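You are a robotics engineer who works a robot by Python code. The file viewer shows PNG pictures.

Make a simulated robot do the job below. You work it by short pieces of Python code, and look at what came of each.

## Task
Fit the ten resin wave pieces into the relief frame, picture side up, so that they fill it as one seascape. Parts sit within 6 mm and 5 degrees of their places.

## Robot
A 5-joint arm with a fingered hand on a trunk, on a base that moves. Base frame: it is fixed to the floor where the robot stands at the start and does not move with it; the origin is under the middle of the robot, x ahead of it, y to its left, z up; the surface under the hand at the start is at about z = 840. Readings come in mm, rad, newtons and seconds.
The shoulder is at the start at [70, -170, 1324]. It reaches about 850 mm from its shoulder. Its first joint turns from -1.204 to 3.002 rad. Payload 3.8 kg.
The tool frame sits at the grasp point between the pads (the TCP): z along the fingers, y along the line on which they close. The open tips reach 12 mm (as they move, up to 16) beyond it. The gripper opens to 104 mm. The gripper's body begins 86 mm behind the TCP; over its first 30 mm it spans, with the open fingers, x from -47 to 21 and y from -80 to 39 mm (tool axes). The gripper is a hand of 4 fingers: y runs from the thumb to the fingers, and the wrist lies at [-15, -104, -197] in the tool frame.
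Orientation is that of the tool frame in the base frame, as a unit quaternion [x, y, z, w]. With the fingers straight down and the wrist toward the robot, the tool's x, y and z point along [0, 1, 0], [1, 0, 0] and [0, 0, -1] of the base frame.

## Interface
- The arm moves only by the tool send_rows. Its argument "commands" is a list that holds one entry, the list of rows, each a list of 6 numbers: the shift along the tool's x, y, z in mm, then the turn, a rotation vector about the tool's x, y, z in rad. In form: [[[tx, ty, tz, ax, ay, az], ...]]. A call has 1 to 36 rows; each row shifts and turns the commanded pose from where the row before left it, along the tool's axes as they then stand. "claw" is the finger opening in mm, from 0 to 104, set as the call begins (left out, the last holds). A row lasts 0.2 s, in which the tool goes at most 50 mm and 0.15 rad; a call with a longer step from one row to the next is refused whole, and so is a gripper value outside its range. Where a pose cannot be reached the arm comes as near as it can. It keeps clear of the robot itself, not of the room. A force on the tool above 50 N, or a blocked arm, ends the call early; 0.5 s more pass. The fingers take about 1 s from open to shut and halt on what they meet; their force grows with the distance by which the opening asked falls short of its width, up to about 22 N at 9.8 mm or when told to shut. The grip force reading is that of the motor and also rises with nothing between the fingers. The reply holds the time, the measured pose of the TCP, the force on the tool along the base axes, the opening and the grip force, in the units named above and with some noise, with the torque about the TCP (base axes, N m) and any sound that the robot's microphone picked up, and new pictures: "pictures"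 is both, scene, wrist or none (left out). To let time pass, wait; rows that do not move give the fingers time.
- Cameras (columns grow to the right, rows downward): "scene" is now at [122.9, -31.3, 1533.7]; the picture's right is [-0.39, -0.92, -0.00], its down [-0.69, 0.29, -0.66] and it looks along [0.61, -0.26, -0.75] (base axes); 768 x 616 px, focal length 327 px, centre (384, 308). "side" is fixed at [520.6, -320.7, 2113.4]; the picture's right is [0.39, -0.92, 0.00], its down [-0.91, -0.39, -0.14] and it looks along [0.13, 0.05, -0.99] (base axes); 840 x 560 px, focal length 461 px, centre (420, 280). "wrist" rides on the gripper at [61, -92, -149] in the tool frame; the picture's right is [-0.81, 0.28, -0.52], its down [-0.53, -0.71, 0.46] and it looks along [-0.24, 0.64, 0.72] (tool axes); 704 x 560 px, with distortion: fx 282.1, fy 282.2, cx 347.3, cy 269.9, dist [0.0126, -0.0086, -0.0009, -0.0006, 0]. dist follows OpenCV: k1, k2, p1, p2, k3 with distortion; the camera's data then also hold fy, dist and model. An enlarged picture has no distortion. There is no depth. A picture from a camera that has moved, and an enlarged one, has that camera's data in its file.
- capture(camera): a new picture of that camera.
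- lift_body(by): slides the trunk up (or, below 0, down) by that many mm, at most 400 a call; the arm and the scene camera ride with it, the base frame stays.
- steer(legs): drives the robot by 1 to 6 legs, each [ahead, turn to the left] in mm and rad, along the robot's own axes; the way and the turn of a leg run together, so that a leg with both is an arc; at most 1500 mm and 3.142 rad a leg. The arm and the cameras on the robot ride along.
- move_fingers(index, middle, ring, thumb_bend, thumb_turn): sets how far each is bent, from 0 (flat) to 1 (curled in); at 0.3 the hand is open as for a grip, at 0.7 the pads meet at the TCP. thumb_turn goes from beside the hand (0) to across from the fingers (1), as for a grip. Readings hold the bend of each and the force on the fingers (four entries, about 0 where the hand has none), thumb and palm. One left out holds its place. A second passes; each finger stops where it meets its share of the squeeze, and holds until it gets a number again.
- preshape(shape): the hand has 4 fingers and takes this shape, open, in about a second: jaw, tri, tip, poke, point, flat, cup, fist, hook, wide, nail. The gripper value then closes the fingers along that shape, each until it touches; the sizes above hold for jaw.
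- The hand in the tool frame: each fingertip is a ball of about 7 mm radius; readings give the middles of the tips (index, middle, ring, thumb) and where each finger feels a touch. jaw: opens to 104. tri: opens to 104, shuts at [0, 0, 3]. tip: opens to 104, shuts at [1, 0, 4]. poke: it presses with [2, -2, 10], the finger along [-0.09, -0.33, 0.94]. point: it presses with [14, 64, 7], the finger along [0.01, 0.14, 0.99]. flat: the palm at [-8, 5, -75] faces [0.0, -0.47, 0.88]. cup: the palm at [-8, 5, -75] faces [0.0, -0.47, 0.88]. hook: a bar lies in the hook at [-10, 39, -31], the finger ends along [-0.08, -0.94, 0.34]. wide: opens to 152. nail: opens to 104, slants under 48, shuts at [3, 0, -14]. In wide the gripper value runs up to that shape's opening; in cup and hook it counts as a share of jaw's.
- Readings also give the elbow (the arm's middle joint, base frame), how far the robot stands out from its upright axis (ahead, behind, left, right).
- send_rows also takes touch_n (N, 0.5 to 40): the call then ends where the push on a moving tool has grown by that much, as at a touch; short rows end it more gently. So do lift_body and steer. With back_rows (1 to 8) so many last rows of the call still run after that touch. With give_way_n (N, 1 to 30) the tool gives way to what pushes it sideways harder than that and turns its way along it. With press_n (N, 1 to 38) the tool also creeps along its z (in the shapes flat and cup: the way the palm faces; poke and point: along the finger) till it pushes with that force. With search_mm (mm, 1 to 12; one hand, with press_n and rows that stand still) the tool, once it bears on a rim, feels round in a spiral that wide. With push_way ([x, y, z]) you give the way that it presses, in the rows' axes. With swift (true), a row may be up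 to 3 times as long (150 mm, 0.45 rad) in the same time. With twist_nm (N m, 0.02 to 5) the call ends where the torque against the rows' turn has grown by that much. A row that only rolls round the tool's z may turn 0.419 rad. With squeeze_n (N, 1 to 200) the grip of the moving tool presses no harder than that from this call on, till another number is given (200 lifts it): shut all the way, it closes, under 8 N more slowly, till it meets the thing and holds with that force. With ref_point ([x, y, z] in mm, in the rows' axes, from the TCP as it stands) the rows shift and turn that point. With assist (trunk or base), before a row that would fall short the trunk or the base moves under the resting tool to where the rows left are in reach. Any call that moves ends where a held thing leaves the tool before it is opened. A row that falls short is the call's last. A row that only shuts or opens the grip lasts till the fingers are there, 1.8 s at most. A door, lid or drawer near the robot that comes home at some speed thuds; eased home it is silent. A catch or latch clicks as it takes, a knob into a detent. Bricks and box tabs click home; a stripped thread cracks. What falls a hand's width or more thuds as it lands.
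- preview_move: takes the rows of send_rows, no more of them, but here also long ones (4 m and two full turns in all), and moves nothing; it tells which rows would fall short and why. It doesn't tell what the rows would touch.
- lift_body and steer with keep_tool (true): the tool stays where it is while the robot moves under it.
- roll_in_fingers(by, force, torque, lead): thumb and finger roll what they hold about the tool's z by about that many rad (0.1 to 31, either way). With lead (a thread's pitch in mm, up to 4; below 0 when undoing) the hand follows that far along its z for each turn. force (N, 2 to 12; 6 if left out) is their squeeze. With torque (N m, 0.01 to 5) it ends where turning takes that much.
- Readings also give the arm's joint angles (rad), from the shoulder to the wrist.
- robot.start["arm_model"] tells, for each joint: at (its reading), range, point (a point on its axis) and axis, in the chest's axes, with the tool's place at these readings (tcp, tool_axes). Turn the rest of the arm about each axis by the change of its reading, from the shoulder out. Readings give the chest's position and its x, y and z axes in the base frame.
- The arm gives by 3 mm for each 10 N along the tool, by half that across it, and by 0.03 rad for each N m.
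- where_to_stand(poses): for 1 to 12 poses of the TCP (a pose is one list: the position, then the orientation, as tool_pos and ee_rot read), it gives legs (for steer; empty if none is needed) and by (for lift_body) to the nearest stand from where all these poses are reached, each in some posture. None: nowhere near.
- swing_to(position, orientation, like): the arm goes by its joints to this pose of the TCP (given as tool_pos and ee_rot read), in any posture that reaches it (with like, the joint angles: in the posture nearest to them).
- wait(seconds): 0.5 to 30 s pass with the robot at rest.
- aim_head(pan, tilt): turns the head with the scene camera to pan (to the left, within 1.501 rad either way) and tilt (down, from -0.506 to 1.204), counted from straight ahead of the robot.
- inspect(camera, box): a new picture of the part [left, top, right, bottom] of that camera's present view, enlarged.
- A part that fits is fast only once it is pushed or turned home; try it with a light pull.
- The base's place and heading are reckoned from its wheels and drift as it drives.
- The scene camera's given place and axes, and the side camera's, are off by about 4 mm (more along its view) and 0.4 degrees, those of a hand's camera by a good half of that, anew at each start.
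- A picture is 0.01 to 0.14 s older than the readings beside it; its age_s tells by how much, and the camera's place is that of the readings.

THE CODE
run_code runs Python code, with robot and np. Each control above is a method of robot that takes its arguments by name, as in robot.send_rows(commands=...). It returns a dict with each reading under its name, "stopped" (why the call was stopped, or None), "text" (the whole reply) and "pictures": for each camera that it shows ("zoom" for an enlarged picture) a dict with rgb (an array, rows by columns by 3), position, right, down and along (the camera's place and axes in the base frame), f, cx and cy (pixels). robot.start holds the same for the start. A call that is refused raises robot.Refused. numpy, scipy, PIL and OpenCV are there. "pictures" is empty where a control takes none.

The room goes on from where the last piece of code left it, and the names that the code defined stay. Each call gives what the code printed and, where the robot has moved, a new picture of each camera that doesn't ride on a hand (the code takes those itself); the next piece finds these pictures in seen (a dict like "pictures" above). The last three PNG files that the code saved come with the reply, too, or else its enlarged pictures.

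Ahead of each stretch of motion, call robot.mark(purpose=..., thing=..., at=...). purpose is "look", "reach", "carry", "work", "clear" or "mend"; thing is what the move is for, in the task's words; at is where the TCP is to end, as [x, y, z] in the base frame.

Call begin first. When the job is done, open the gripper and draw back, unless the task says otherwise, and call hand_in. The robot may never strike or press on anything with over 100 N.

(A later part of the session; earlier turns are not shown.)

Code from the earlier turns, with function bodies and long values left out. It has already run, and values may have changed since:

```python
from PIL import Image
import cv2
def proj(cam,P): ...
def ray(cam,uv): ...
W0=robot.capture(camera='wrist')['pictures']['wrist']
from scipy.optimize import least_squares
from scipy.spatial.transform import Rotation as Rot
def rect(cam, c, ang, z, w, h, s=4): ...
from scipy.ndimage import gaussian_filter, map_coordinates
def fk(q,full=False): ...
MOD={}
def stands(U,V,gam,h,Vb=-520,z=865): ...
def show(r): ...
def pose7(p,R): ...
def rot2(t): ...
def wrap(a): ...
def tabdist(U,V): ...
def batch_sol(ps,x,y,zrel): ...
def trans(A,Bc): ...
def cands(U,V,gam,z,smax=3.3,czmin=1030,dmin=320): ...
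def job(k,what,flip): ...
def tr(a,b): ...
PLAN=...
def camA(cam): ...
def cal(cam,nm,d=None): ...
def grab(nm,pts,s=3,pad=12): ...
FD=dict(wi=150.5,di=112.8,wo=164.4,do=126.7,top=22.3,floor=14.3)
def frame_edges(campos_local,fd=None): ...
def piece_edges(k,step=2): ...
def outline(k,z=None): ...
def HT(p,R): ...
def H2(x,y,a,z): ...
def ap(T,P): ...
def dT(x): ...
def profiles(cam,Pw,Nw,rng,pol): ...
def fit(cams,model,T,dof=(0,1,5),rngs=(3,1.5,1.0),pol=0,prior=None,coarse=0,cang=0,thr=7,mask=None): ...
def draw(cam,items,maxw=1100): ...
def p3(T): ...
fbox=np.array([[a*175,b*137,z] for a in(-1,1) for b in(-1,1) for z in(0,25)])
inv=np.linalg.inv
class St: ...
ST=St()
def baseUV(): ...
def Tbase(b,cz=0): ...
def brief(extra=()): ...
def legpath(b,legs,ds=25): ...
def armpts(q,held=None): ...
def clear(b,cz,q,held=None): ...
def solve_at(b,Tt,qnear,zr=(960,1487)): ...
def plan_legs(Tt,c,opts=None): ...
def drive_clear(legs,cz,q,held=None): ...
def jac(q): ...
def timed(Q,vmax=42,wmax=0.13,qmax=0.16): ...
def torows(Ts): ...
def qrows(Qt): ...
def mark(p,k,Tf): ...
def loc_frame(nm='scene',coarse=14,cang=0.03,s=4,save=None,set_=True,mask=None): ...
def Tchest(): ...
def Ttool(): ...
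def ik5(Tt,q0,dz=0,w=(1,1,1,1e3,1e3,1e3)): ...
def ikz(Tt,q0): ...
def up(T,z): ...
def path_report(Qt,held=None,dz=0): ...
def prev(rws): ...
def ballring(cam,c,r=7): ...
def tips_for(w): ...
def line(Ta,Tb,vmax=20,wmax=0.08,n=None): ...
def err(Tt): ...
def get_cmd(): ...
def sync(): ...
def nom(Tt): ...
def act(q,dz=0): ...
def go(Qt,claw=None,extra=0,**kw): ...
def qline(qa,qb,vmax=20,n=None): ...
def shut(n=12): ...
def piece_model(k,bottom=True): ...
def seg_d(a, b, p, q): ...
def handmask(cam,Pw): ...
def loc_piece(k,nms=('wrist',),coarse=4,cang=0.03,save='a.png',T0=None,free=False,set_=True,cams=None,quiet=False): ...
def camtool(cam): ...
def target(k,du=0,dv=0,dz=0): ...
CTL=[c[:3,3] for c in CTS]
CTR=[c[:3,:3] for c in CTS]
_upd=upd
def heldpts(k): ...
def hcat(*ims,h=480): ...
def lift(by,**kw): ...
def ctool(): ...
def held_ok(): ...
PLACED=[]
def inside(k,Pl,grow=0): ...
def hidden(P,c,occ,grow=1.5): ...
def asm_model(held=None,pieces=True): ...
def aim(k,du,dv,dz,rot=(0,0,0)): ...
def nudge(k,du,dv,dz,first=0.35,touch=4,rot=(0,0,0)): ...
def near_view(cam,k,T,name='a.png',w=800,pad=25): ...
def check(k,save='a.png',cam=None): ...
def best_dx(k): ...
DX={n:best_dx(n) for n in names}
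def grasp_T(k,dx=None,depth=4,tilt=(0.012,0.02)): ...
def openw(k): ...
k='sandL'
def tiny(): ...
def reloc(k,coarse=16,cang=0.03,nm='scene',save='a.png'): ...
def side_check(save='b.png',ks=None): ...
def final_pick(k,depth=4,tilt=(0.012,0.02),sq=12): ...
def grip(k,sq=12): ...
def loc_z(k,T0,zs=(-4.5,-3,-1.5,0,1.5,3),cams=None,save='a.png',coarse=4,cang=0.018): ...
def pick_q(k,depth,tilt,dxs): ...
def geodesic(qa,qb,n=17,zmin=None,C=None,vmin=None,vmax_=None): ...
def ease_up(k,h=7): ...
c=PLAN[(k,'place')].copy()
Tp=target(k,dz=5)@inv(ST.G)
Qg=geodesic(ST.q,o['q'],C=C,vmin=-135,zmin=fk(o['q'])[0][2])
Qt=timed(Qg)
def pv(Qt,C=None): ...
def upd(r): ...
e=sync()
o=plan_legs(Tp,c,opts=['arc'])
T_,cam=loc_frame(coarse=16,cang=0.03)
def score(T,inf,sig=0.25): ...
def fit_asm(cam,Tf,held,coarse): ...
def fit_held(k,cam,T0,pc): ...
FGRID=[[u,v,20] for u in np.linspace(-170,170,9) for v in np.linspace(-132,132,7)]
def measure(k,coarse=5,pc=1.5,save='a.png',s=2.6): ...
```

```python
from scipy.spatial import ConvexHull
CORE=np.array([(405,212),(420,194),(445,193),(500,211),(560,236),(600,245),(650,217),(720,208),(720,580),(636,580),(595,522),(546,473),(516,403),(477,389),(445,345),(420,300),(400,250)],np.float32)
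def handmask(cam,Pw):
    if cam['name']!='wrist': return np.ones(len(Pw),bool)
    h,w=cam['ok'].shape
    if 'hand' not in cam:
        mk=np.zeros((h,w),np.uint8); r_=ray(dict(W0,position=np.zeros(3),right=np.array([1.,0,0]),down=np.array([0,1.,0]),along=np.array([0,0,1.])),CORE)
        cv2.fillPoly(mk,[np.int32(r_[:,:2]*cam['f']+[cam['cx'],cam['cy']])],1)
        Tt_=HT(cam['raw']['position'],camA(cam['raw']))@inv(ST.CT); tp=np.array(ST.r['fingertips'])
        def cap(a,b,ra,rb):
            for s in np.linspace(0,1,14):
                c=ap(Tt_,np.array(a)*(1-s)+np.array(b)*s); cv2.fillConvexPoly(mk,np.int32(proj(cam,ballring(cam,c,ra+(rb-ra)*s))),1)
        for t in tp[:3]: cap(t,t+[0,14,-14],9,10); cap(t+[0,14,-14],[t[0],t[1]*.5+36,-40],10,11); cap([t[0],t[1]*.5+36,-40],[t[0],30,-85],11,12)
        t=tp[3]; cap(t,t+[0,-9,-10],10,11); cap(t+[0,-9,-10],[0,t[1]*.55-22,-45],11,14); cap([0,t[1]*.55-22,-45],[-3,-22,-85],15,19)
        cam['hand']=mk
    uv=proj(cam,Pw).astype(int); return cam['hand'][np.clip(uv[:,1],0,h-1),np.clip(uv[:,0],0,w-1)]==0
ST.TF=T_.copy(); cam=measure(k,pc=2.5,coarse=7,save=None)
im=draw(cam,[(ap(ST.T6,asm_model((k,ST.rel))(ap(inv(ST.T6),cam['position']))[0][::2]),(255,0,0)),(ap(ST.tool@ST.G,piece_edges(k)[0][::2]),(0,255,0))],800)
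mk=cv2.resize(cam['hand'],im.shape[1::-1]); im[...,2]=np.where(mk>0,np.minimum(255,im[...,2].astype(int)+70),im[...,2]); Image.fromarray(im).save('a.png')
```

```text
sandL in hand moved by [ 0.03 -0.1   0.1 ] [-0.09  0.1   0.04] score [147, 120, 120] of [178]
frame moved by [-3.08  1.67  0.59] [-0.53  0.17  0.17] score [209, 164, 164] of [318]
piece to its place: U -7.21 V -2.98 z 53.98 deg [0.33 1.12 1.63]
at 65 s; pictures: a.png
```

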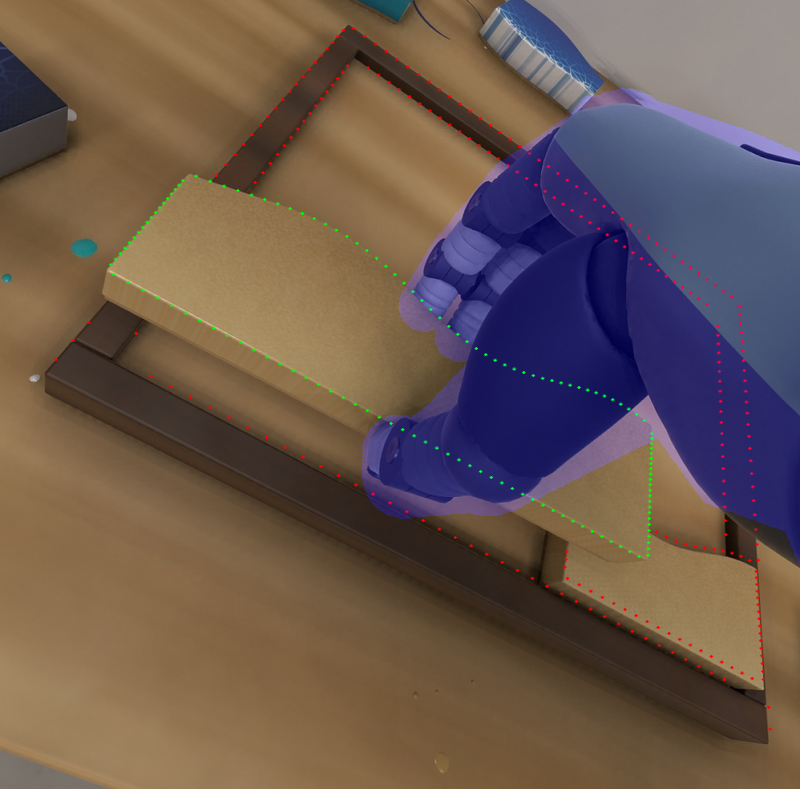

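```python
def edge_report(cam,T,held,rng=6):
    P,N=asm_model(held,False)(ap(inv(T),cam['position'])); kp=handmask(cam,ap(T,P)); P,N=P[kp],N[kp]
    s,G,n,kk=profiles(cam,ap(T,P),N@T[:3,:3].T,rng,1); off=s[G.argmax(1)]; key=np.round(np.where(np.abs(N[:,0])>.5,P[:,0],P[:,1]+1000),1)
    for u in np.unique(key):
        mk=(key==u)&(G.max(1)>7); print('  ',u,'z',P[key==u,2][0],'N',N[key==u][0,:2],'n',mk.sum(),'offsets',off[mk][::max(1,mk.sum()//8)].round(1))
edge_report(cam,T_,(k,ST.rel)); print(); edge_report(cam,ST.T6,(k,ST.rel))
Tn=T_@H2(-2,-1,0,0); Tn,inf=fit([cam],asm_model((k,ST.rel),False),Tn,pol=1,dof=range(6),prior=(20,20,10,.03,.03,.1),rngs=(6,5,4,3,2,1.2),mask=handmask); d=inv(T_)@Tn
print(d[:3,3],np.degrees(Rot.from_matrix(d[:3,:3]).as_rotvec()),inf['inl'],inf['of']); tiny()
```

```text
-164.2 z 22.05 N [-1.  0.] n 44 offsets [3.5 3.4 3.5 3.5 3.4 3.4 3.2 3.4 3.2]
   -150.7 z 14.3 N [ 1. -0.] n 35 offsets [-3.  -2.9 -2.9 -2.9 -2.9 -2.6 -2.8 -2.6 -6. ]
   150.7 z 14.3 N [-1. -0.] n 6 offsets [2.5 2.9 2.8 2.6 2.5 6. ]
   164.2 z 22.05 N [1. 0.] n 8 offsets [-2.5 -2.6 -2.6 -2.8 -2.9 -2.6 -2.8 -2.6]
   886.7 z 22.05 N [-0.  1.] n 70 offsets [0.6 0.5 0.6 6.  2.4 2.5 2.6 2.5 2.6]
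   1113.0 z 14.3 N [-0. -1.] n 26 offsets [-1.2 -1.1 -1.2 -1.2 -1.2 -1.2 -1.2 -1.4 -1.4]
   1126.6 z 22.05 N [0. 1.] n 32 offsets [1.  1.2 1.1 1.  1.2 1.1 1.2 1.2]

   -164.2 z 22.05 N [-1.  0.] n 44 offsets [0.  0.1 0.1 0.2 0.  0.1 0.  0.1 0.1]
   -150.7 z 14.3 N [ 1. -0.] n 34 offsets [0.4 0.4 0.4 0.4 0.5 0.5 0.4 0.5 0.4]
   150.7 z 14.3 N [-1. -0.] n 5 offsets [0.2 0.5 0.4 0.1 0.5]
   164.2 z 22.05 N [1. 0.] n 7 offsets [-1.6 -1.6 -2.1 -1.2 -0.6 -0.8 -0.4]
   886.7 z 22.05 N [-0.  1.] n 69 offsets [-1.5 -1.6 -1.8  3.5  0.   4.   4.2  4.1  4.1]
   1113.0 z 14.3 N [-0. -1.] n 27 offsets [0.1 0.  0.1 0.1 0.1 0.  0.  0.  0. ]
   1126.6 z 22.05 N [0. 1.] n 33 offsets [0.  0.  0.1 0.  0.  0.1 0.  0.1 0. ]
[-3.13  1.8   0.36] [-0.49  0.21  0.17] 188 [222]
at 65 s; pictures: a.png
```

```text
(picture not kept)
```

```python
Tn=T_@H2(-3.1,0.9,0,0)
im=rect(cam,ap(Tn,[-40,-113.3,0])[:2],p3(Tn)[2],Tn[2,3]+22,240,24,5); im=(255*(im/255.)**.5).astype(np.uint8); im[60,::10]=(255,0,0)
P=np.array([[u,-113.3,22.05] for u in(-120,-60,-20,20)]); s,G,n,kk=profiles(cam,ap(Tn,P),np.tile(Tn[:3,1],(4,1)),5,1); print(G[:,::4].round().astype(int))
print(im[30:90:4,900].tolist()); Image.fromarray(im).save('a.png')
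```

```text
[[ 0  0  1  0  0  0  0  0  0 28 17  3  8  9  7  5  1  1  3  7  6]
 [ 1  1  0  0  0  0  0  0  0 15  7  5 10 12  8  8  4  2  2  6 10]
 [ 1  0  0  0  0  0  0  0  0  2  0  0 10 18 12 11  6  3  3  6 13]
 [ 0  0  0  1  0  0  0  0  0  2  0  0  8 16 12  8  6  2  2  5  9]]
[[144, 127, 103], [133, 117, 93], [129, 114, 90], [129, 112, 90], [124, 108, 87], [119, 104, 85], [103, 88, 67], [95, 79, 57], [104, 88, 73], [110, 94, 81], [111, 95, 84], [111, 95, 84], [111, 95, 84], [111, 97, 84], [111, 95, 84]]
at 65 s; pictures: a.png
```

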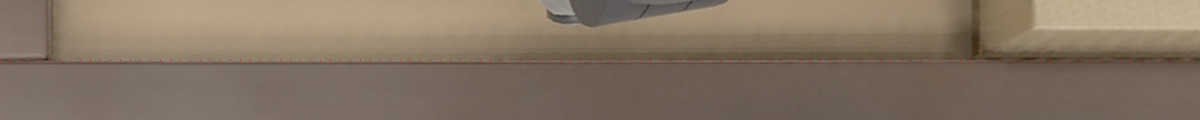

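```python
_fe=frame_edges
def frame_edges(c,fd=None):
    P,N=_fe(c,fd); return P,N*np.where(P[:,2:3]>20,1.001,1)
def profiles(cam,Pw,Nw,rng,pol):
    if cam['g'].shape[2]==3:
        f=gaussian_filter(cam['rgb'].astype(np.float32),(1.0,1.0,0)); cam['g']=np.dstack([cam['g'],130*np.log((f[...,1]+4)/(f[...,2]+4))]).astype(np.float32)
    flag=np.linalg.norm(Nw,axis=1)>1.0005
    s=np.linspace(-rng,rng,int(max(41,min(161,rng*16+1)))); uv=proj(cam,Pw[:,None,:]+s[None,:,None]*Nw[:,None,:])-.5
    Tw=np.cross(Nw,[0,0,1]); t=proj(cam,Pw+Tw*.5)-proj(cam,Pw-Tw*.5); t/=np.linalg.norm(t,axis=1,keepdims=True)+1e-9; n=np.c_[-t[:,1],t[:,0]]
    d=proj(cam,Pw+Nw*.5)-proj(cam,Pw-Nw*.5); k=(d*n).sum(1); n*=np.sign(k)[:,None]; k=np.abs(k)
    def sm(o):
        q=(uv+o[:,None,:]).astype(np.float32); return cv2.remap(cam['g'],q[...,0],q[...,1],cv2.INTER_LINEAR)
    g=sum(sm(n+t*a)-sm(-n+t*a) for a in(-3,-1,1,3))/4; lum=g[...,:3].sum(-1)/1.73
    G=np.linalg.norm(g[...,:3],axis=-1) if pol==0 else np.maximum(lum*pol,0)
    G=np.where(flag[:,None],np.maximum(g[...,3]+0.25*lum,0),G)
    q=uv.astype(np.float32); ok=cv2.remap(cam['ok'],q[...,0],q[...,1],cv2.INTER_NEAREST)>0
    ok&=((Pw-cam['position'])@cam['along']>20)[:,None]
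    return s,G*ok,n,k
ST.TF=T_.copy(); cam=measure(k,pc=2.5,coarse=7); edge_report(cam,ST.T6,(k,ST.rel),3)
```

```text
sandL in hand moved by [ 0.01 -0.03  0.03] [-0.02  0.04  0.02] score [152, 121, 120] of [178]
frame moved by [-2.9  -0.07  1.13] [-0.29  0.26  0.04] score [231, 185, 185] of [322]
piece to its place: U -7.28 V -1.12 z 53.76 deg [0.06 1.07 1.77]
   -164.2 z 22.05 N [-1.  0.] n 44 offsets [0.1 0.1 0.2 0.4 0.1 0.4 0.1 0.4 0.1]
   -150.7 z 14.3 N [ 1. -0.] n 34 offsets [0.1 0.1 0.2 0.1 0.2 0.4 0.4 0.4 0.4]
   150.7 z 14.3 N [-1. -0.] n 6 offsets [0.5 0.8 0.6 0.5 0.4 3. ]
   164.2 z 22.05 N [1. 0.] n 8 offsets [-1.1 -1.1 -1.1 -1.2 -0.9 -0.8 -0.9 -1. ]
   886.7 z 22.05 N [-0.  1.] n 69 offsets [ 0.  -0.1  0.   0.2  0.4  0.5  0.4  0.2  1. ]
   1113.0 z 14.3 N [-0. -1.] n 27 offsets [-0.1 -0.1 -0.1  0.   0.   0.   0.   0.1  0.1]
   1126.6 z 22.05 N [0. 1.] n 33 offsets [ 0.6  0.2 -0.1  0.1 -0.4  0.  -0.4  0.  -0.4]
at 65 s; pictures: a.png
```

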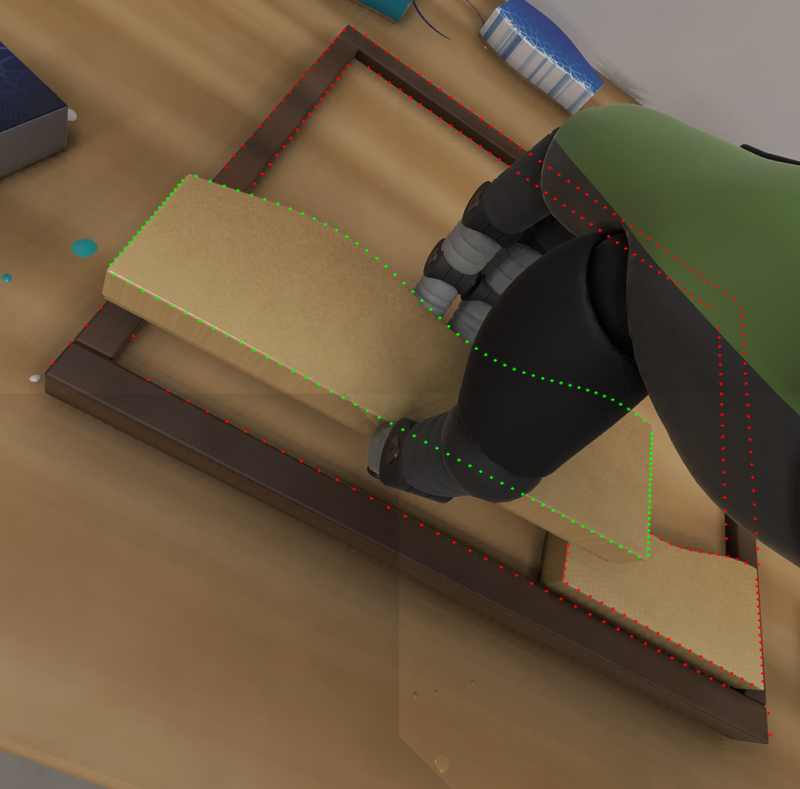

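```python
def fit(cams,model,T,dof=(0,1,5),rngs=(3,1.5,1.0),pol=0,prior=None,coarse=0,cang=0,thr=7,mask=None,Tref=None,pw=1):
    dof=list(dof)
    def get(cam,T):
        P,N=model(ap(inv(T),cam['position'])) if callable(model) else model
        if mask is not None:
            kp=mask(cam,ap(T,P)); P,N=P[kp],N[kp]
        return P,N
    if coarse:
        g=np.arange(-coarse,coarse+.1,max(0.5,coarse/16)); DX,DY=[a.ravel() for a in np.meshgrid(g,g)]; bs=(-1,)
        for da in np.arange(-cang,cang+1e-4,0.006):
            Ta=T@dT(np.r_[0,0,0,0,0,da]); sc=0
            for cam in cams:
                P,N=get(cam,Ta); P,N=P[::2],N[::2]; s,G,_,_=profiles(cam,ap(Ta,P),N@Ta[:3,:3].T,coarse*1.45,pol); G=np.minimum(G,30)
                idx=np.clip(np.rint((DX[:,None]*N[:,0]+DY[:,None]*N[:,1]-s[0])/(s[1]-s[0])).astype(int),0,len(s)-1); sc=sc+G[np.arange(len(P))[None,:],idx].sum(1)
            if sc.max()>bs[0]: bs=(sc.max(),Ta@dT(np.r_[DX[sc.argmax()],DY[sc.argmax()],0,0,0,0]))
        T=bs[1]
    T0=T.copy(); x=np.zeros(6); x0=np.zeros(6)
    if Tref is not None: d=inv(Tref)@T0; x0=np.r_[d[:3,3],Rot.from_matrix(d[:3,:3]).as_rotvec()]
    for rng in rngs:
        obs=[]
        for cam in cams:
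            P,N=get(cam,T); Pw=ap(T,P); Nw=N@T[:3,:3].T; s,G,n,k=profiles(cam,Pw,Nw,rng,pol)
            i=(G*np.exp(-.5*(s/(rng*1.0))**2)).argmax(1); ar=np.arange(len(P))
            for _ in range(6):
                i=np.clip(i,1,len(s)-2); i=i+(G[ar,i+1]>G[ar,i])-(G[ar,i-1]>G[ar,i]).astype(int)
            ok=(i>0)&(i<len(s)-1); i=np.clip(i,1,len(s)-2); a,b,c=G[ar,i-1],G[ar,i],G[ar,i+1]; ok&=(b>thr)&(a>0)&(c>0)
            off=s[i]+np.clip((a-c)/(2*(a-2*b+c)-1e-9),-1,1)*(s[1]-s[0])
            sc=cam['f']/((Pw-cam['position'])@cam['along'])
            obs.append((cam,P[ok],proj(cam,Pw+off[:,None]*Nw)[ok],n[ok],sc[ok],len(P)))
        def rr(v):
            y=np.zeros(6); y[dof]=v; Tn=T0@dT(y)
            r=[((proj(c,ap(Tn,P))-uv)*n).sum(1)/sc for c,P,uv,n,sc,_ in obs]
            if prior is not None: r.append(np.repeat((v+x0[dof])/np.array(prior)*0.05,int(36*pw)))
            return np.concatenate(r)
        so=least_squares(rr,x[dof],loss='cauchy',f_scale=max(0.25,rng/5),x_scale=np.array([1,1,1,.01,.01,.01])[dof]); x[dof]=so.x; T=T0@dT(x)
    r=so.fun[:sum(len(o[1]) for o in obs)]; return T,dict(n=[len(o[1]) for o in obs],of=[o[5] for o in obs],inl=int((np.abs(r)<.5).sum()),mad=round(float(np.median(np.abs(r))),2) if len(r) else 9,obs=obs)
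def fit_asm(cam,Tf,held,coarse):
    out=[]; m0=asm_model(held,False); pr=(30,30,1.5,.002,.002,.1)
    for z in ((0,-2,2) if coarse else (0,)):
        T=Tf@H2(0,0,0,z)
        if coarse: T,inf=fit([cam],m0,T,pol=1,coarse=coarse,cang=0.018,rngs=(2,),mask=handmask)
        T,inf=fit([cam],m0,T,pol=1,dof=range(6),prior=pr,rngs=(2.5,1.5,1.0) if coarse else (3.5,2.5,1.5,1.0),mask=handmask,Tref=Tf,pw=6); out.append((score(T,inf),T,inf))
    out.sort(key=lambda t:-t[0]); return out[0][1],out[0][2],m0,[round(o_[0]) for o_ in out]
def refit(cam,T6,n,held=None,coarse=0,store=False):
    P,N=piece_edges(n); Tn=MOD[n]['T']; occ=[(a,MOD[a]['T']) for a in PLACED if a!=n]+([held] if held else [])
    kp=~hidden(ap(Tn,P),ap(inv(T6),cam['position']),occ,0.4)&handmask(cam,ap(T6@Tn,P)); uv=proj(cam,ap(T6@Tn,P)); kp&=(uv>4).all(1)&(uv<np.array(cam['ok'].shape[::-1])-4).all(1)
    if kp.sum()<25: return None
    T,inf=fit([cam],(P[kp],N[kp]),T6@Tn,coarse=coarse,cang=0.012,rngs=(1.2,0.8),prior=(2,2,.02)); rel=inv(T6)@T
    print('   %s off its place'%n,rel[:2,3]-target(n)[:2,3],'%.2f deg'%np.degrees(p3(rel)[2]),'score',round(score(T,inf)),'of',kp.sum(),'| before',Tn[:2,3]-target(n)[:2,3])
    if store: MOD[n]['T']=rel
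    return ap(T,P[kp])
def measure(k,coarse=5,pc=1.5,save='a.png',s=2.6,nb=True):
    cam=grab('wrist',np.vstack([ap(ST.TF,FGRID),ap(ST.tool@ST.G,outline(k))]),s=s,pad=10)
    Tp_=fit_held(k,cam,ST.tool@ST.G,pc); ST.G=inv(ST.tool)@Tp_
    T6,inf,mod,scs=fit_asm(cam,ST.TF,(k,inv(ST.TF)@Tp_),coarse)
    d=inv(ST.TF)@T6; print('frame moved by',d[:3,3],np.degrees(Rot.from_matrix(d[:3,:3]).as_rotvec()),'score',scs,'of',inf['of'])
    ST.rel=inv(T6)@Tp_; ST.T6=T6; ST.cam=cam; it=[]
    Tl=H2(*p3(T6),T6[2,3]); pt=np.r_[ST.rel[:2,3],20]; Tl[:3,3]+=ap(T6,pt)-ap(Tl,pt); ST.TF=Tl
    for n in PLACED:
        if nb and MOD[n]['row']>=MOD[k]['row']-1:
            p=refit(cam,T6,n,(k,ST.rel))
            if p is not None: it.append((p[::2],(255,255,0)))
    dd=ST.rel[:3,3]-target(k)[:3,3]; print('>> %s to its place: U %.2f V %.2f z %.2f'%(k,*dd),'deg',np.degrees(Rot.from_matrix(ST.rel[:3,:3]).as_rotvec()))
    if save: Image.fromarray(draw(cam,it+[(ap(T6,mod(ap(inv(T6),cam['position']))[0][::2]),(255,0,0)),(ap(Tp_,piece_edges(k)[0][::2]),(0,255,0))],800)).save(save)
    return cam
ST.TF=T_.copy(); cam=measure(k,coarse=6,save=None)
sync(); Tp=aim(k,0.1,1.0,12); q,dz=ikz(nom(Tp),ST.qc); print(q,dz,'arm move raises by',act(q)[2,3]-Ttool()[2,3]); tiny()
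```

```text
sandL in hand moved by [-0.05  0.24 -0.23] [ 0.26 -0.26 -0.12] score [150] of [178]
frame moved by [-3.11  0.73  0.43] [-0.    0.02  0.05] score [168, 168, 167] of [223]
   sandS off its place [1.07 1.47] -0.18 deg score 141 of 147 | before [-0.03  1.93]
>> sandL to its place: U -6.86 V -1.33 z 54.96 deg [0.05 1.06 1.63]
[ 0.49  0.74  0.76 -1.28  1.48] -43.88996688092305 arm move raises by 0.9081024469906538
at 65 s; pictures: scene, side, a.png
```

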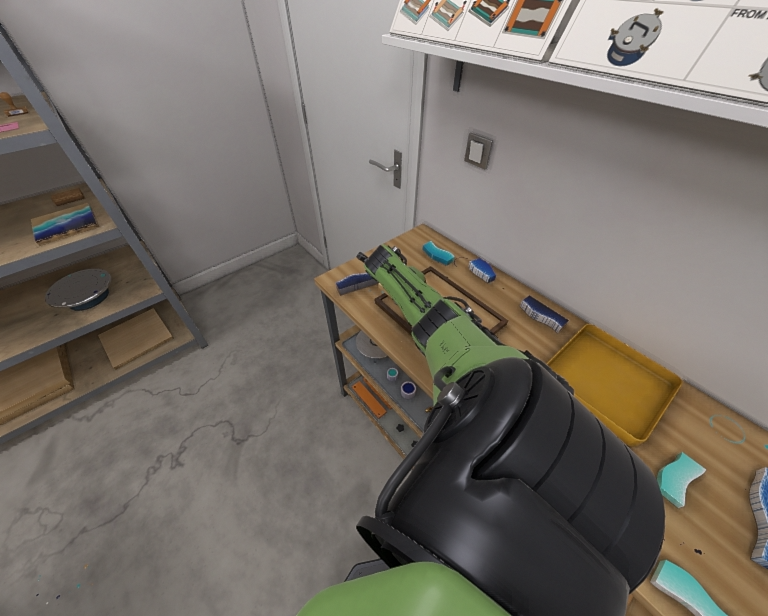

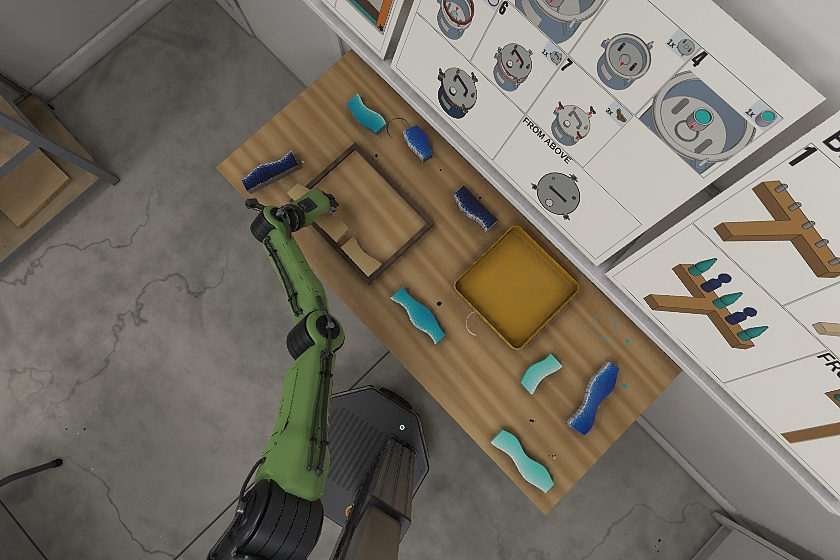

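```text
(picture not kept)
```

```python
MOD['sandS']['T']=target('sandS',1.07,1.75)@H2(0,0,-0.003,0)
def lineup(k,du,dv,dz,bias=-1.5):
    sync(); Tp=aim(k,du,dv,dz); q,d=ikz(nom(Tp),ST.qc); zz=ST.rel[2,3]-FD['floor']+act(q)[2,3]-Ttool()[2,3]
    print('  height after the arm move %.1f, trunk %.1f'%(zz,d)); assert zz>dz-1
    go(qline(ST.qc,q,vmax=12)); lift(d+bias)
lineup(k,0.4,1.0,22); assert held_ok()
cam=measure(k,coarse=0,save=None); near_view(cam,k,ST.tool@ST.G)
```

```text
height after the arm move 55.2, trunk -33.3
t 66.1 stop None | tool UVz [-53.1 -86.4  85.5] yaw -0.14 z-dir [-1.66  0.12] | base [ 539. -605.] 105.4 cz 1396.9 q [ 0.47  0.74  0.78 -1.29  1.49] | F [-0.2, 0.0, -1.6] w 30.4 12.6
   + touch [[7.7, 18.2, 4.2], [-9.8, 13.7, 4.5], [-27.8, 15.1, -0.5], [0.4, -24.0, 3.3]]
   + joints allow a turn about the tool's z of [0.0, 0.0]
t 67.2 stop None | tool UVz [-56.2 -87.9  52.7] yaw -0.04 z-dir [-1.84 -0.03] | base [ 539. -605.] 105.4 cz 1364.3 q [ 0.48  0.74  0.77 -1.28  1.49] | F [0.0, 0.1, -0.8] w 30.2 12.3
   + touch [[8.1, 18.7, 3.9], [-10.4, 14.0, 5.0], [-28.0, 15.0, 0.2], [0.7, -24.1, 3.2]]
sandL in hand moved by [-0.37 -0.05 -0.54] [ 0.43  0.25 -0.76] score [171] of [179]
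frame moved by [ 0.6  -0.27  0.53] [-0.08 -0.03 -0.04] score [178] of [236]
   sandS off its place [1.65 1.52] -0.12 deg score 112 of 130 | before [1.07 1.75]
>> sandL to its place: U -0.19 V 0.60 z 21.11 deg [ 0.36  0.42 -0.4 ]
at 67 s; pictures: scene, side, a.png
```

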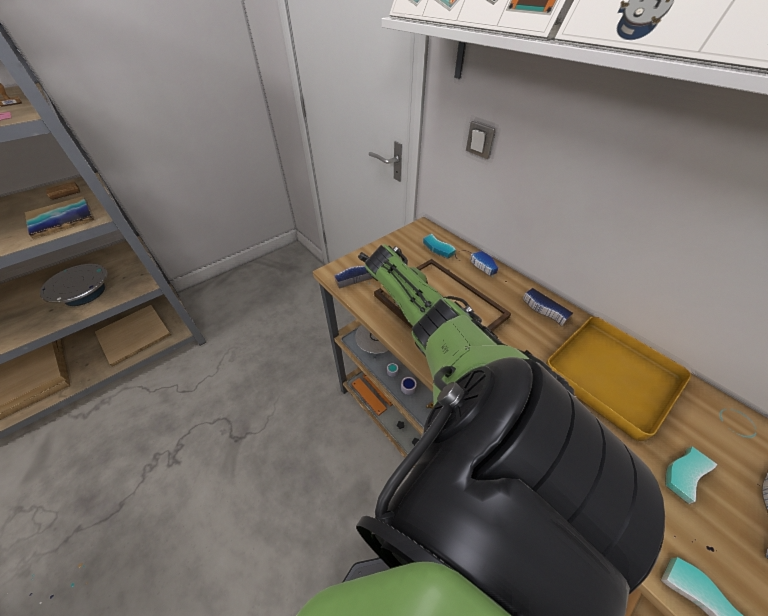

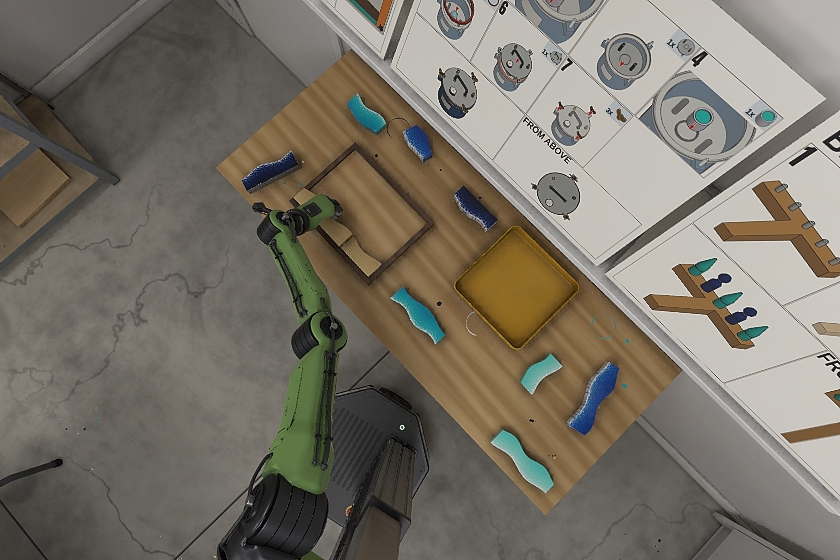

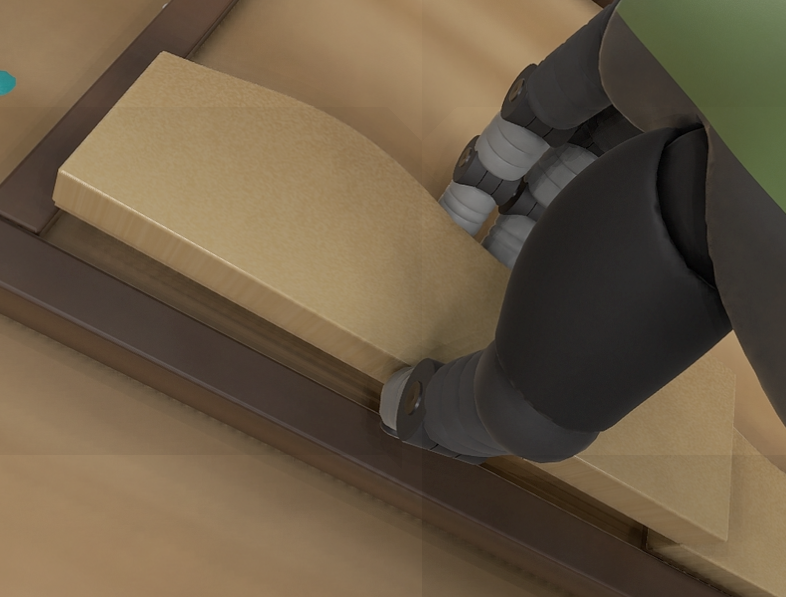

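```python
nudge(k,0.4,0.7,5.0,first=0.2,touch=3.5); print(ST.r['finger forces'])
cam=measure(k,coarse=0,save=None); near_view(cam,k,ST.tool@ST.G)
```

```text
left over [ 0.88 -0.05  0.45] [-0.64  0.46  0.1 ]
t 68.5 stop None | tool UVz [-55.4 -87.1  35.4] yaw 0.14 z-dir [-1.86 -1.1 ] | base [ 539. -605.] 105.4 cz 1364.2 q [ 0.5   0.72  0.69 -1.22  1.48] | F [-0.2, 0.7, -1.0] w 30.2 11.5
   + touch [[8.7, 17.2, 3.9], [-10.6, 14.2, 5.1], [-28.3, 14.7, -0.1], [0.7, -24.1, 2.8]]
   + joints allow a turn about the tool's z of [0.0, 0.0]
[7.1, 2.4, 1.6, 0.0, 11.2, 0.1]
sandL in hand moved by [ 0.09 -0.31  0.27] [-0.25 -0.14  0.12] score [174] of [180]
frame moved by [ 0.41  0.59 -0.27] [-0.06 -0.03  0.03] score [181] of [239]
   sandS off its place [2.09 1.57] -0.05 deg score 51 of 52 | before [1.07 1.75]
>> sandL to its place: U 0.75 V 0.01 z 4.92 deg [-0.98  0.29 -0.17]
at 68 s; pictures: scene, side, a.png
```

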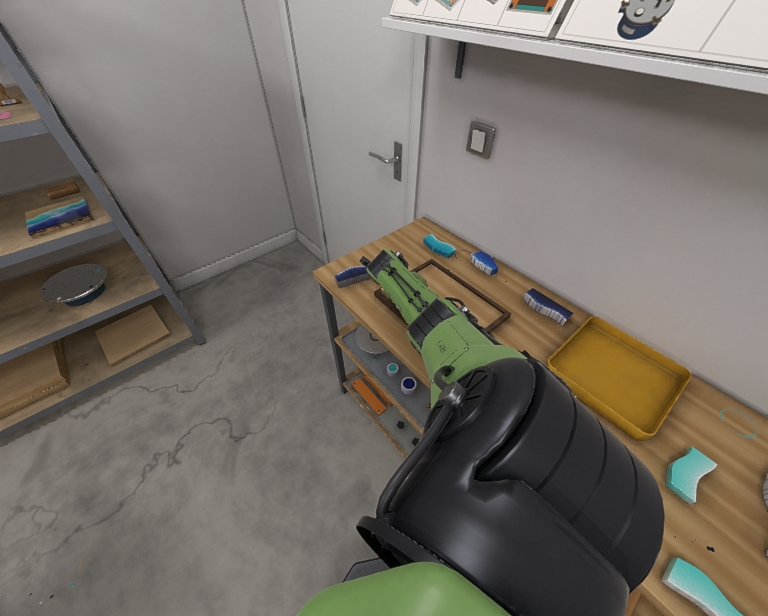

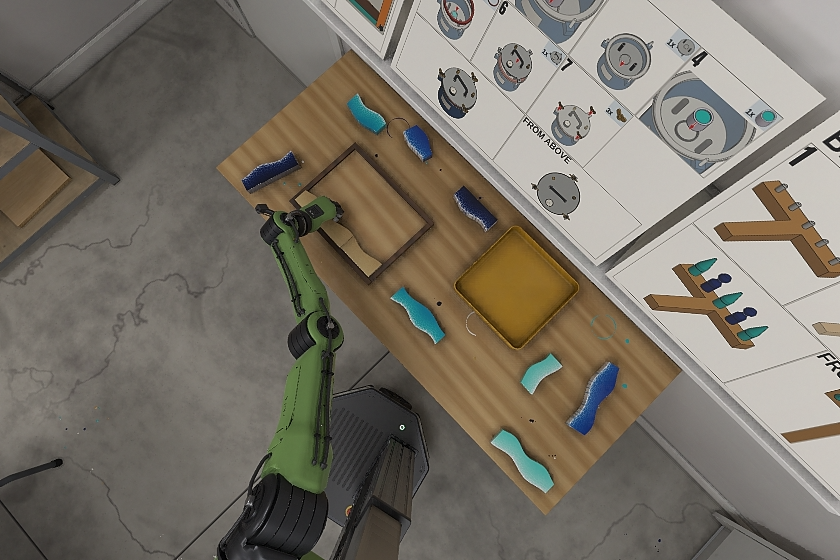

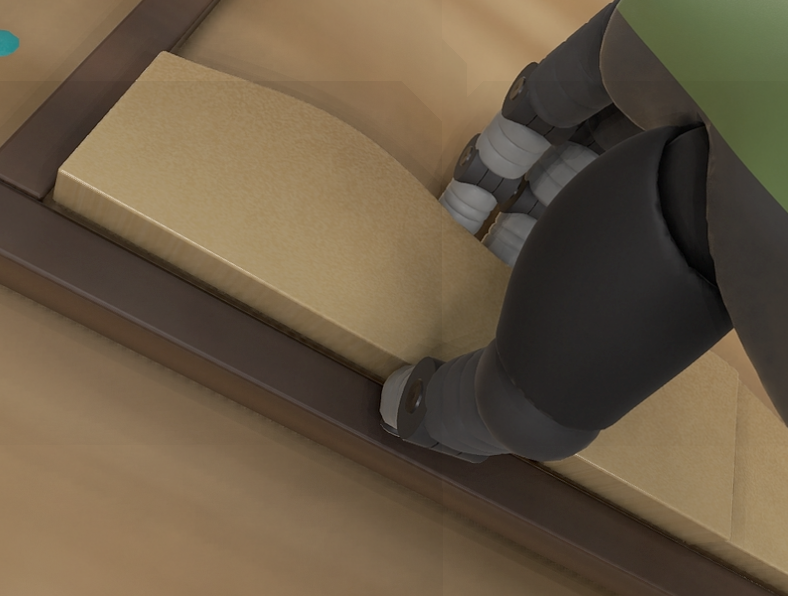

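```python
def check(k,save='a.png'):
    cam=grab('wrist',ap(ST.TF,FGRID),s=2.6,pad=10); PL=[n for n in PLACED if n!=k]; PLACED[:]=PL
    T6,inf,mod,scs=fit_asm(cam,ST.TF,(k,target(k)),0); print('frame moved by',(inv(ST.TF)@T6)[:3,3],scs,inf['of'])
    P,N=piece_edges(k); kp=~hidden(ap(target(k),P),ap(inv(T6),cam['position']),[(n,MOD[n]['T']) for n in PL],0.3); pm=(P[kp],N[kp])
    T,inf=fit([cam],pm,T6@target(k,0.3,0.8),coarse=2.5,cang=0.018,rngs=(1.0,0.7),mask=handmask); i0=score(T,inf)
    Tf,inf=fit([cam],pm,T,dof=range(6),prior=(5,5,2,.03,.03,.1),rngs=(1.2,0.8,0.6),mask=handmask)
    for nm,t,n in(('flat',T,i0),('free',Tf,score(Tf,inf))):
        rel=inv(T6)@t; print('>>',k,nm,'off its place',rel[:3,3]-target(k)[:3,3],np.degrees(Rot.from_matrix(rel[:3,:3]).as_rotvec()),'score',round(n),inf['of'])
    MOD[k]['T']=inv(T6)@T; PLACED.append(k)
    if save: near_view(cam,k,T,save,pad=40)
def release(k,extra=13):
    mark('clear',k,up(Ttool(),40)); w=max(-ST.r['fingertips'][3][1],max(t[1] for t in ST.r['fingertips'][:3]))*2-14+extra*0.6
    upd(robot.send_rows(commands=[[[0]*6]],claw=round(w))); brief(['finger forces']); check(k)
release(k)
k='aquaS'; Tt=MOD[k]['T']@grasp_T(k); o=plan_legs(Tt,PLAN[(k,'pick')],opts=['arc','turn+arc'])
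```

```text
t 70.0 stop None | tool UVz [-55.8 -87.3  35.6] yaw 0.12 z-dir [-1.89 -1.16] | base [ 538. -605.] 105.4 cz 1364.2 q [ 0.5   0.72  0.69 -1.21  1.48] | F [-0.3, 0.7, -0.1] w 55.4 0.1
    finger forces [0.0, 0.0, 0.0, 0.0, 0.1, 0.0]
   + mean force [0.01, 0.17, -0.72]
   + joints allow a turn about the tool's z of [0.0, 0.0]
frame moved by [-0.06  0.1  -0.1 ] [186] [241]
>> sandL flat off its place [0.46 0.43 0.  ] [ 0.   -0.    0.18] score 147 [197]
>> sandL free off its place [0.55 0.16 0.43] [-0.25 -0.32  0.04] score 183 [197]
arc cost 3.6 [[-426.3, -0.1516]] [ 956. -524.] 96.7 cz 1374 [-0.92  1.25  1.27  0.23  1.38] dmin 327
turn+arc cost 5.0 [[0.0, -0.0708], [-436.6, -0.0563]] [ 969. -532.] 98.1 cz 1370 [-0.91  1.26  1.22  0.27  1.4 ] dmin 336
at 70 s; pictures: scene, side, a.png
```

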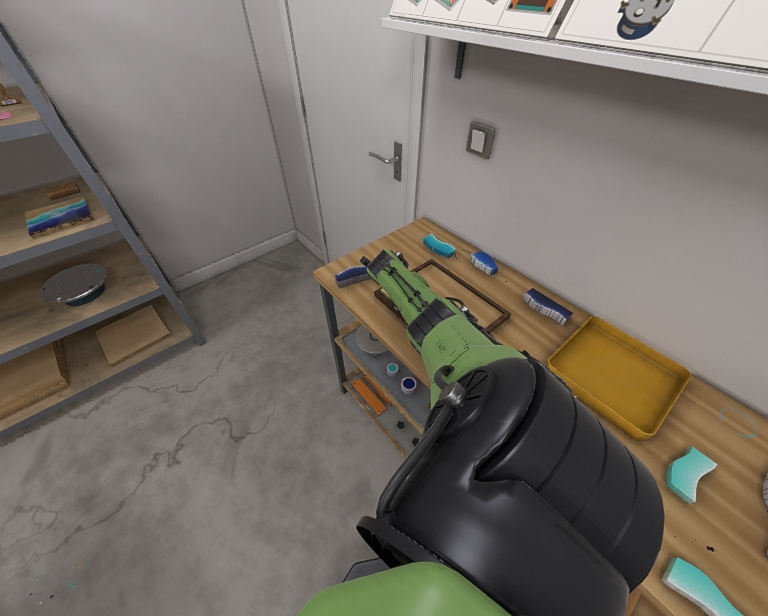

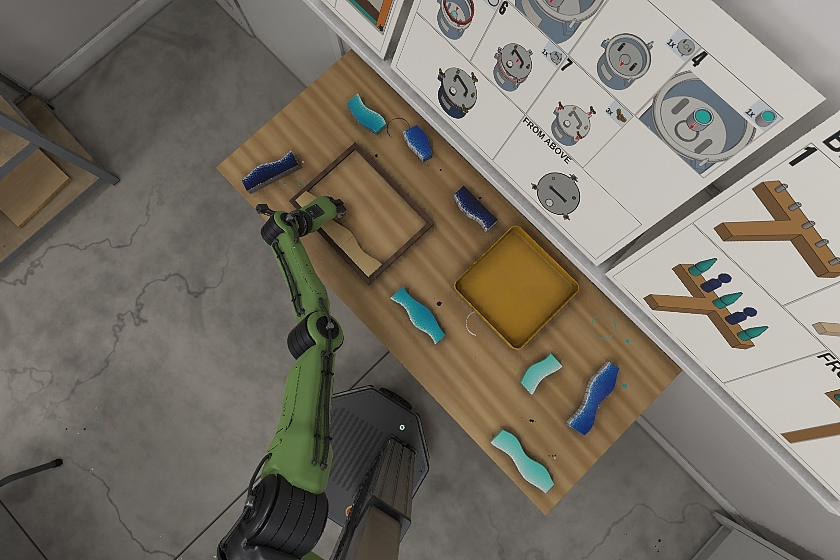

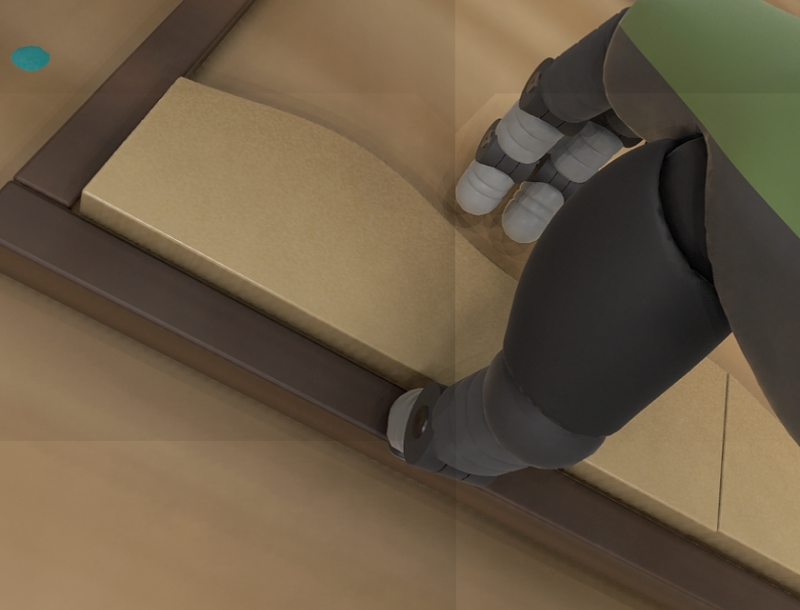

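```python
def loc_frame(nm='scene',coarse=16,cang=0.03,s=4,save=None,set_=True):
    cam=grab(nm,ap(ST.TF,fbox*[1.1,1.1,1]),s=s); mod=asm_model(None,False)
    T,inf=fit([cam],mod,ST.TF,pol=1,coarse=coarse,cang=cang); d=p3(inv(ST.TF)@T)
    print(nm,'frame moved by',d[:2],'%.2f deg'%np.degrees(d[2]),'inl',inf['inl'],inf['of'])
    if save: Image.fromarray(draw(cam,[(ap(T,mod(ap(inv(T),cam['position']))[0][::2]),(255,0,0))],600)).save(save)
    if set_: ST.TF=T
    return inf['inl']
def czn(): return ST.chest[2,3]
def drive(o,held=None,low=50):
    cl=drive_clear(o['legs'],czn(),ST.q,held); print('  drive: wall,low,shelf,table',cl); assert cl[0]>35 and cl[1]>low and cl[2]>25 and cl[3]>316
    upd(robot.steer(legs=o['legs'])); brief(); assert not ST.r['stopped']
def swing(q,held=None,claw=None,vmin=None,low=48):
    Qt=timed(geodesic(ST.qc,q,17 if np.abs(q-ST.qc).max()>.6 else 7,C=Tchest(),vmin=vmin)); b=baseUV(); cl=np.array([clear(b,czn(),x,held) for x in Qt]).min(0)
    print('  swing rows',len(Qt)-1,'wall,low,shelf',cl[:3].round(),'least V',min(act(x)[1,3] for x in Qt).round()); assert cl[0]>8 and cl[1]>low and cl[2]>25
    go(Qt,claw=claw); assert not ST.r['stopped']
def settle(k,depth=4.3,tilt=(0.012,0.02),zs=(-1.5,0,1.5),span=6):
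    T,cams=loc_z(k,ST.TF@MOD[k]['T'],zs=zs,coarse=5); ST.TF=H2(*p3(T),T[2,3])@inv(MOD[k]['T']); sync()
    q=pick_q(k,depth,tilt,np.arange(-span,span+1,2)+DX[k][1]); drop=Ttool()[2,3]-act(q)[2,3]; Qt=qline(ST.qc,q,vmax=10)
    if drop>14:
        q1,_=ik5(up(Tchest()@HT(*fk(q)),drop*.6),q,w=(1,1,1,60,60,60)); Qt=np.vstack([ST.qc,qline(q1,q,vmax=10)])
    go(Qt); print('  tip depths now',MOD[k]['h']-ap(inv(MOD[k]['T'])@Ttool(),ST.r['fingertips'])[:,2],ST.r['finger forces'])
mark('clear','sandL',up(Ttool(),60)); lift(o['cz']+55-czn())
mark('reach',k,Tt); drive(o); n=loc_frame(); assert n>120
sync(); q,dz=ikz(nom(Tt),o['q']); print(q,dz); swing(q,claw=openw(k)); err(up(Tt,-dz))
side_check(); tiny()
```

```text
t 71.3 stop None | tool UVz [-57.2 -88.8 101.9] yaw 0.10 z-dir [-1.76 -1.12] | base [ 538. -605.] 105.4 cz 1428.4 q [ 0.5   0.72  0.7  -1.22  1.48] | F [1.0, 0.4, -0.9] w 55.1 0.0
  drive: wall,low,shelf,table [181.  87. 164. 327.]
t 73.8 stop None | tool UVz [454.9  75.8 102.9] yaw -8.25 z-dir [-2.09 -0.74] | base [ 966. -522.] 96.8 cz 1429.3 q [ 0.5   0.73  0.7  -1.23  1.48] | F [0.9, -0.7, 0.4] w 55.1 0.1
scene frame moved by [ 8.14 -0.67] -0.09 deg inl 366 [371]
[-0.92  1.26  1.28  0.22  1.39] -55.03805940400517
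  swing rows 19 wall,low,shelf [179.  57.  45.] least V -69.0
t 78.0 stop None | tool UVz [648.   40.1  71.5] yaw 88.90 z-dir [ 0.58 -1.52] | base [ 959. -520.] 96.9 cz 1427.6 q [-0.92  1.25  1.27  0.23  1.38] | F [-0.7, 0.2, -0.2] w 74.5 0.0
   + joints allow a turn about the tool's z of [0.0, 0.0]
   error to aim (U,V,z) [-2.3   0.88 -2.36] deg [-0.36  0.09  0.25]
side: frame [ 0.02 -0.33] -0.03 362 [467]
   sandS [1.11 1.6 ] -0.03 inl 191 [200] | held [1.07 1.75]
   sandL [0.59 0.49] 0.22 inl 264 [265] | held [0.46 0.43]
at 78 s; pictures: scene, side, b.png, a.png
```

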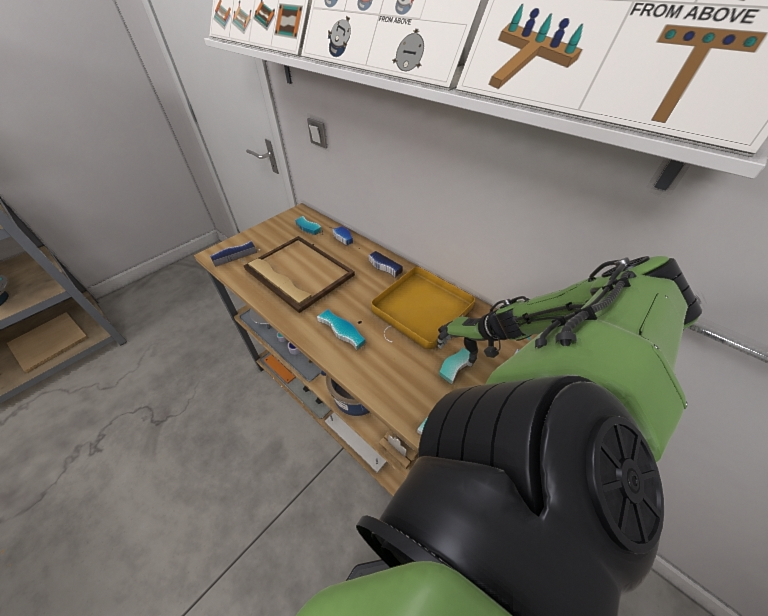

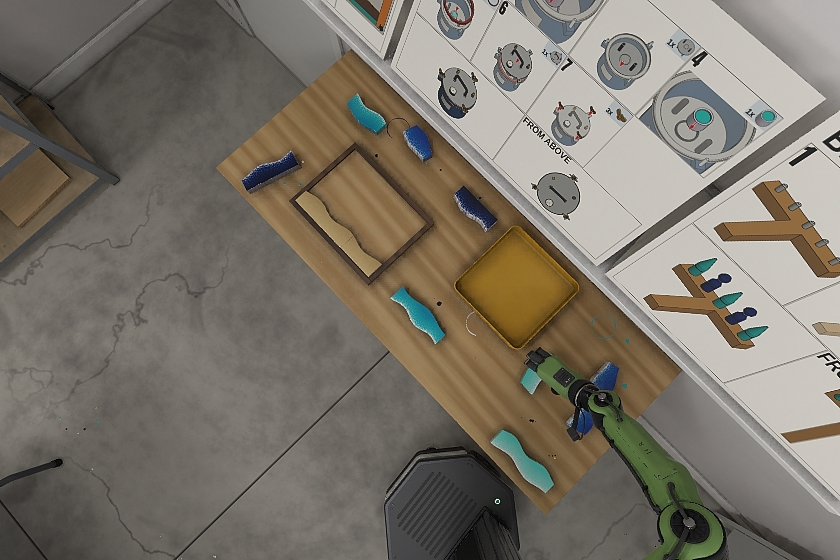

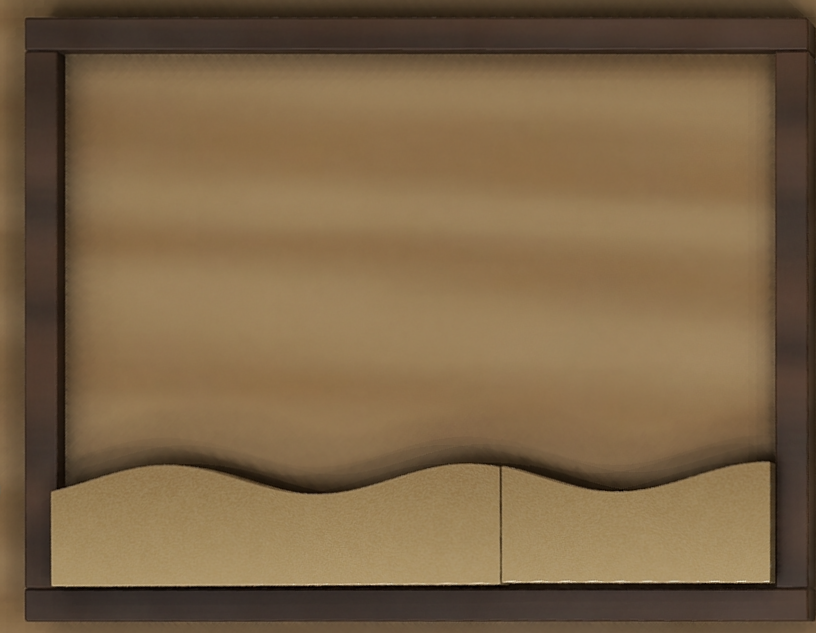

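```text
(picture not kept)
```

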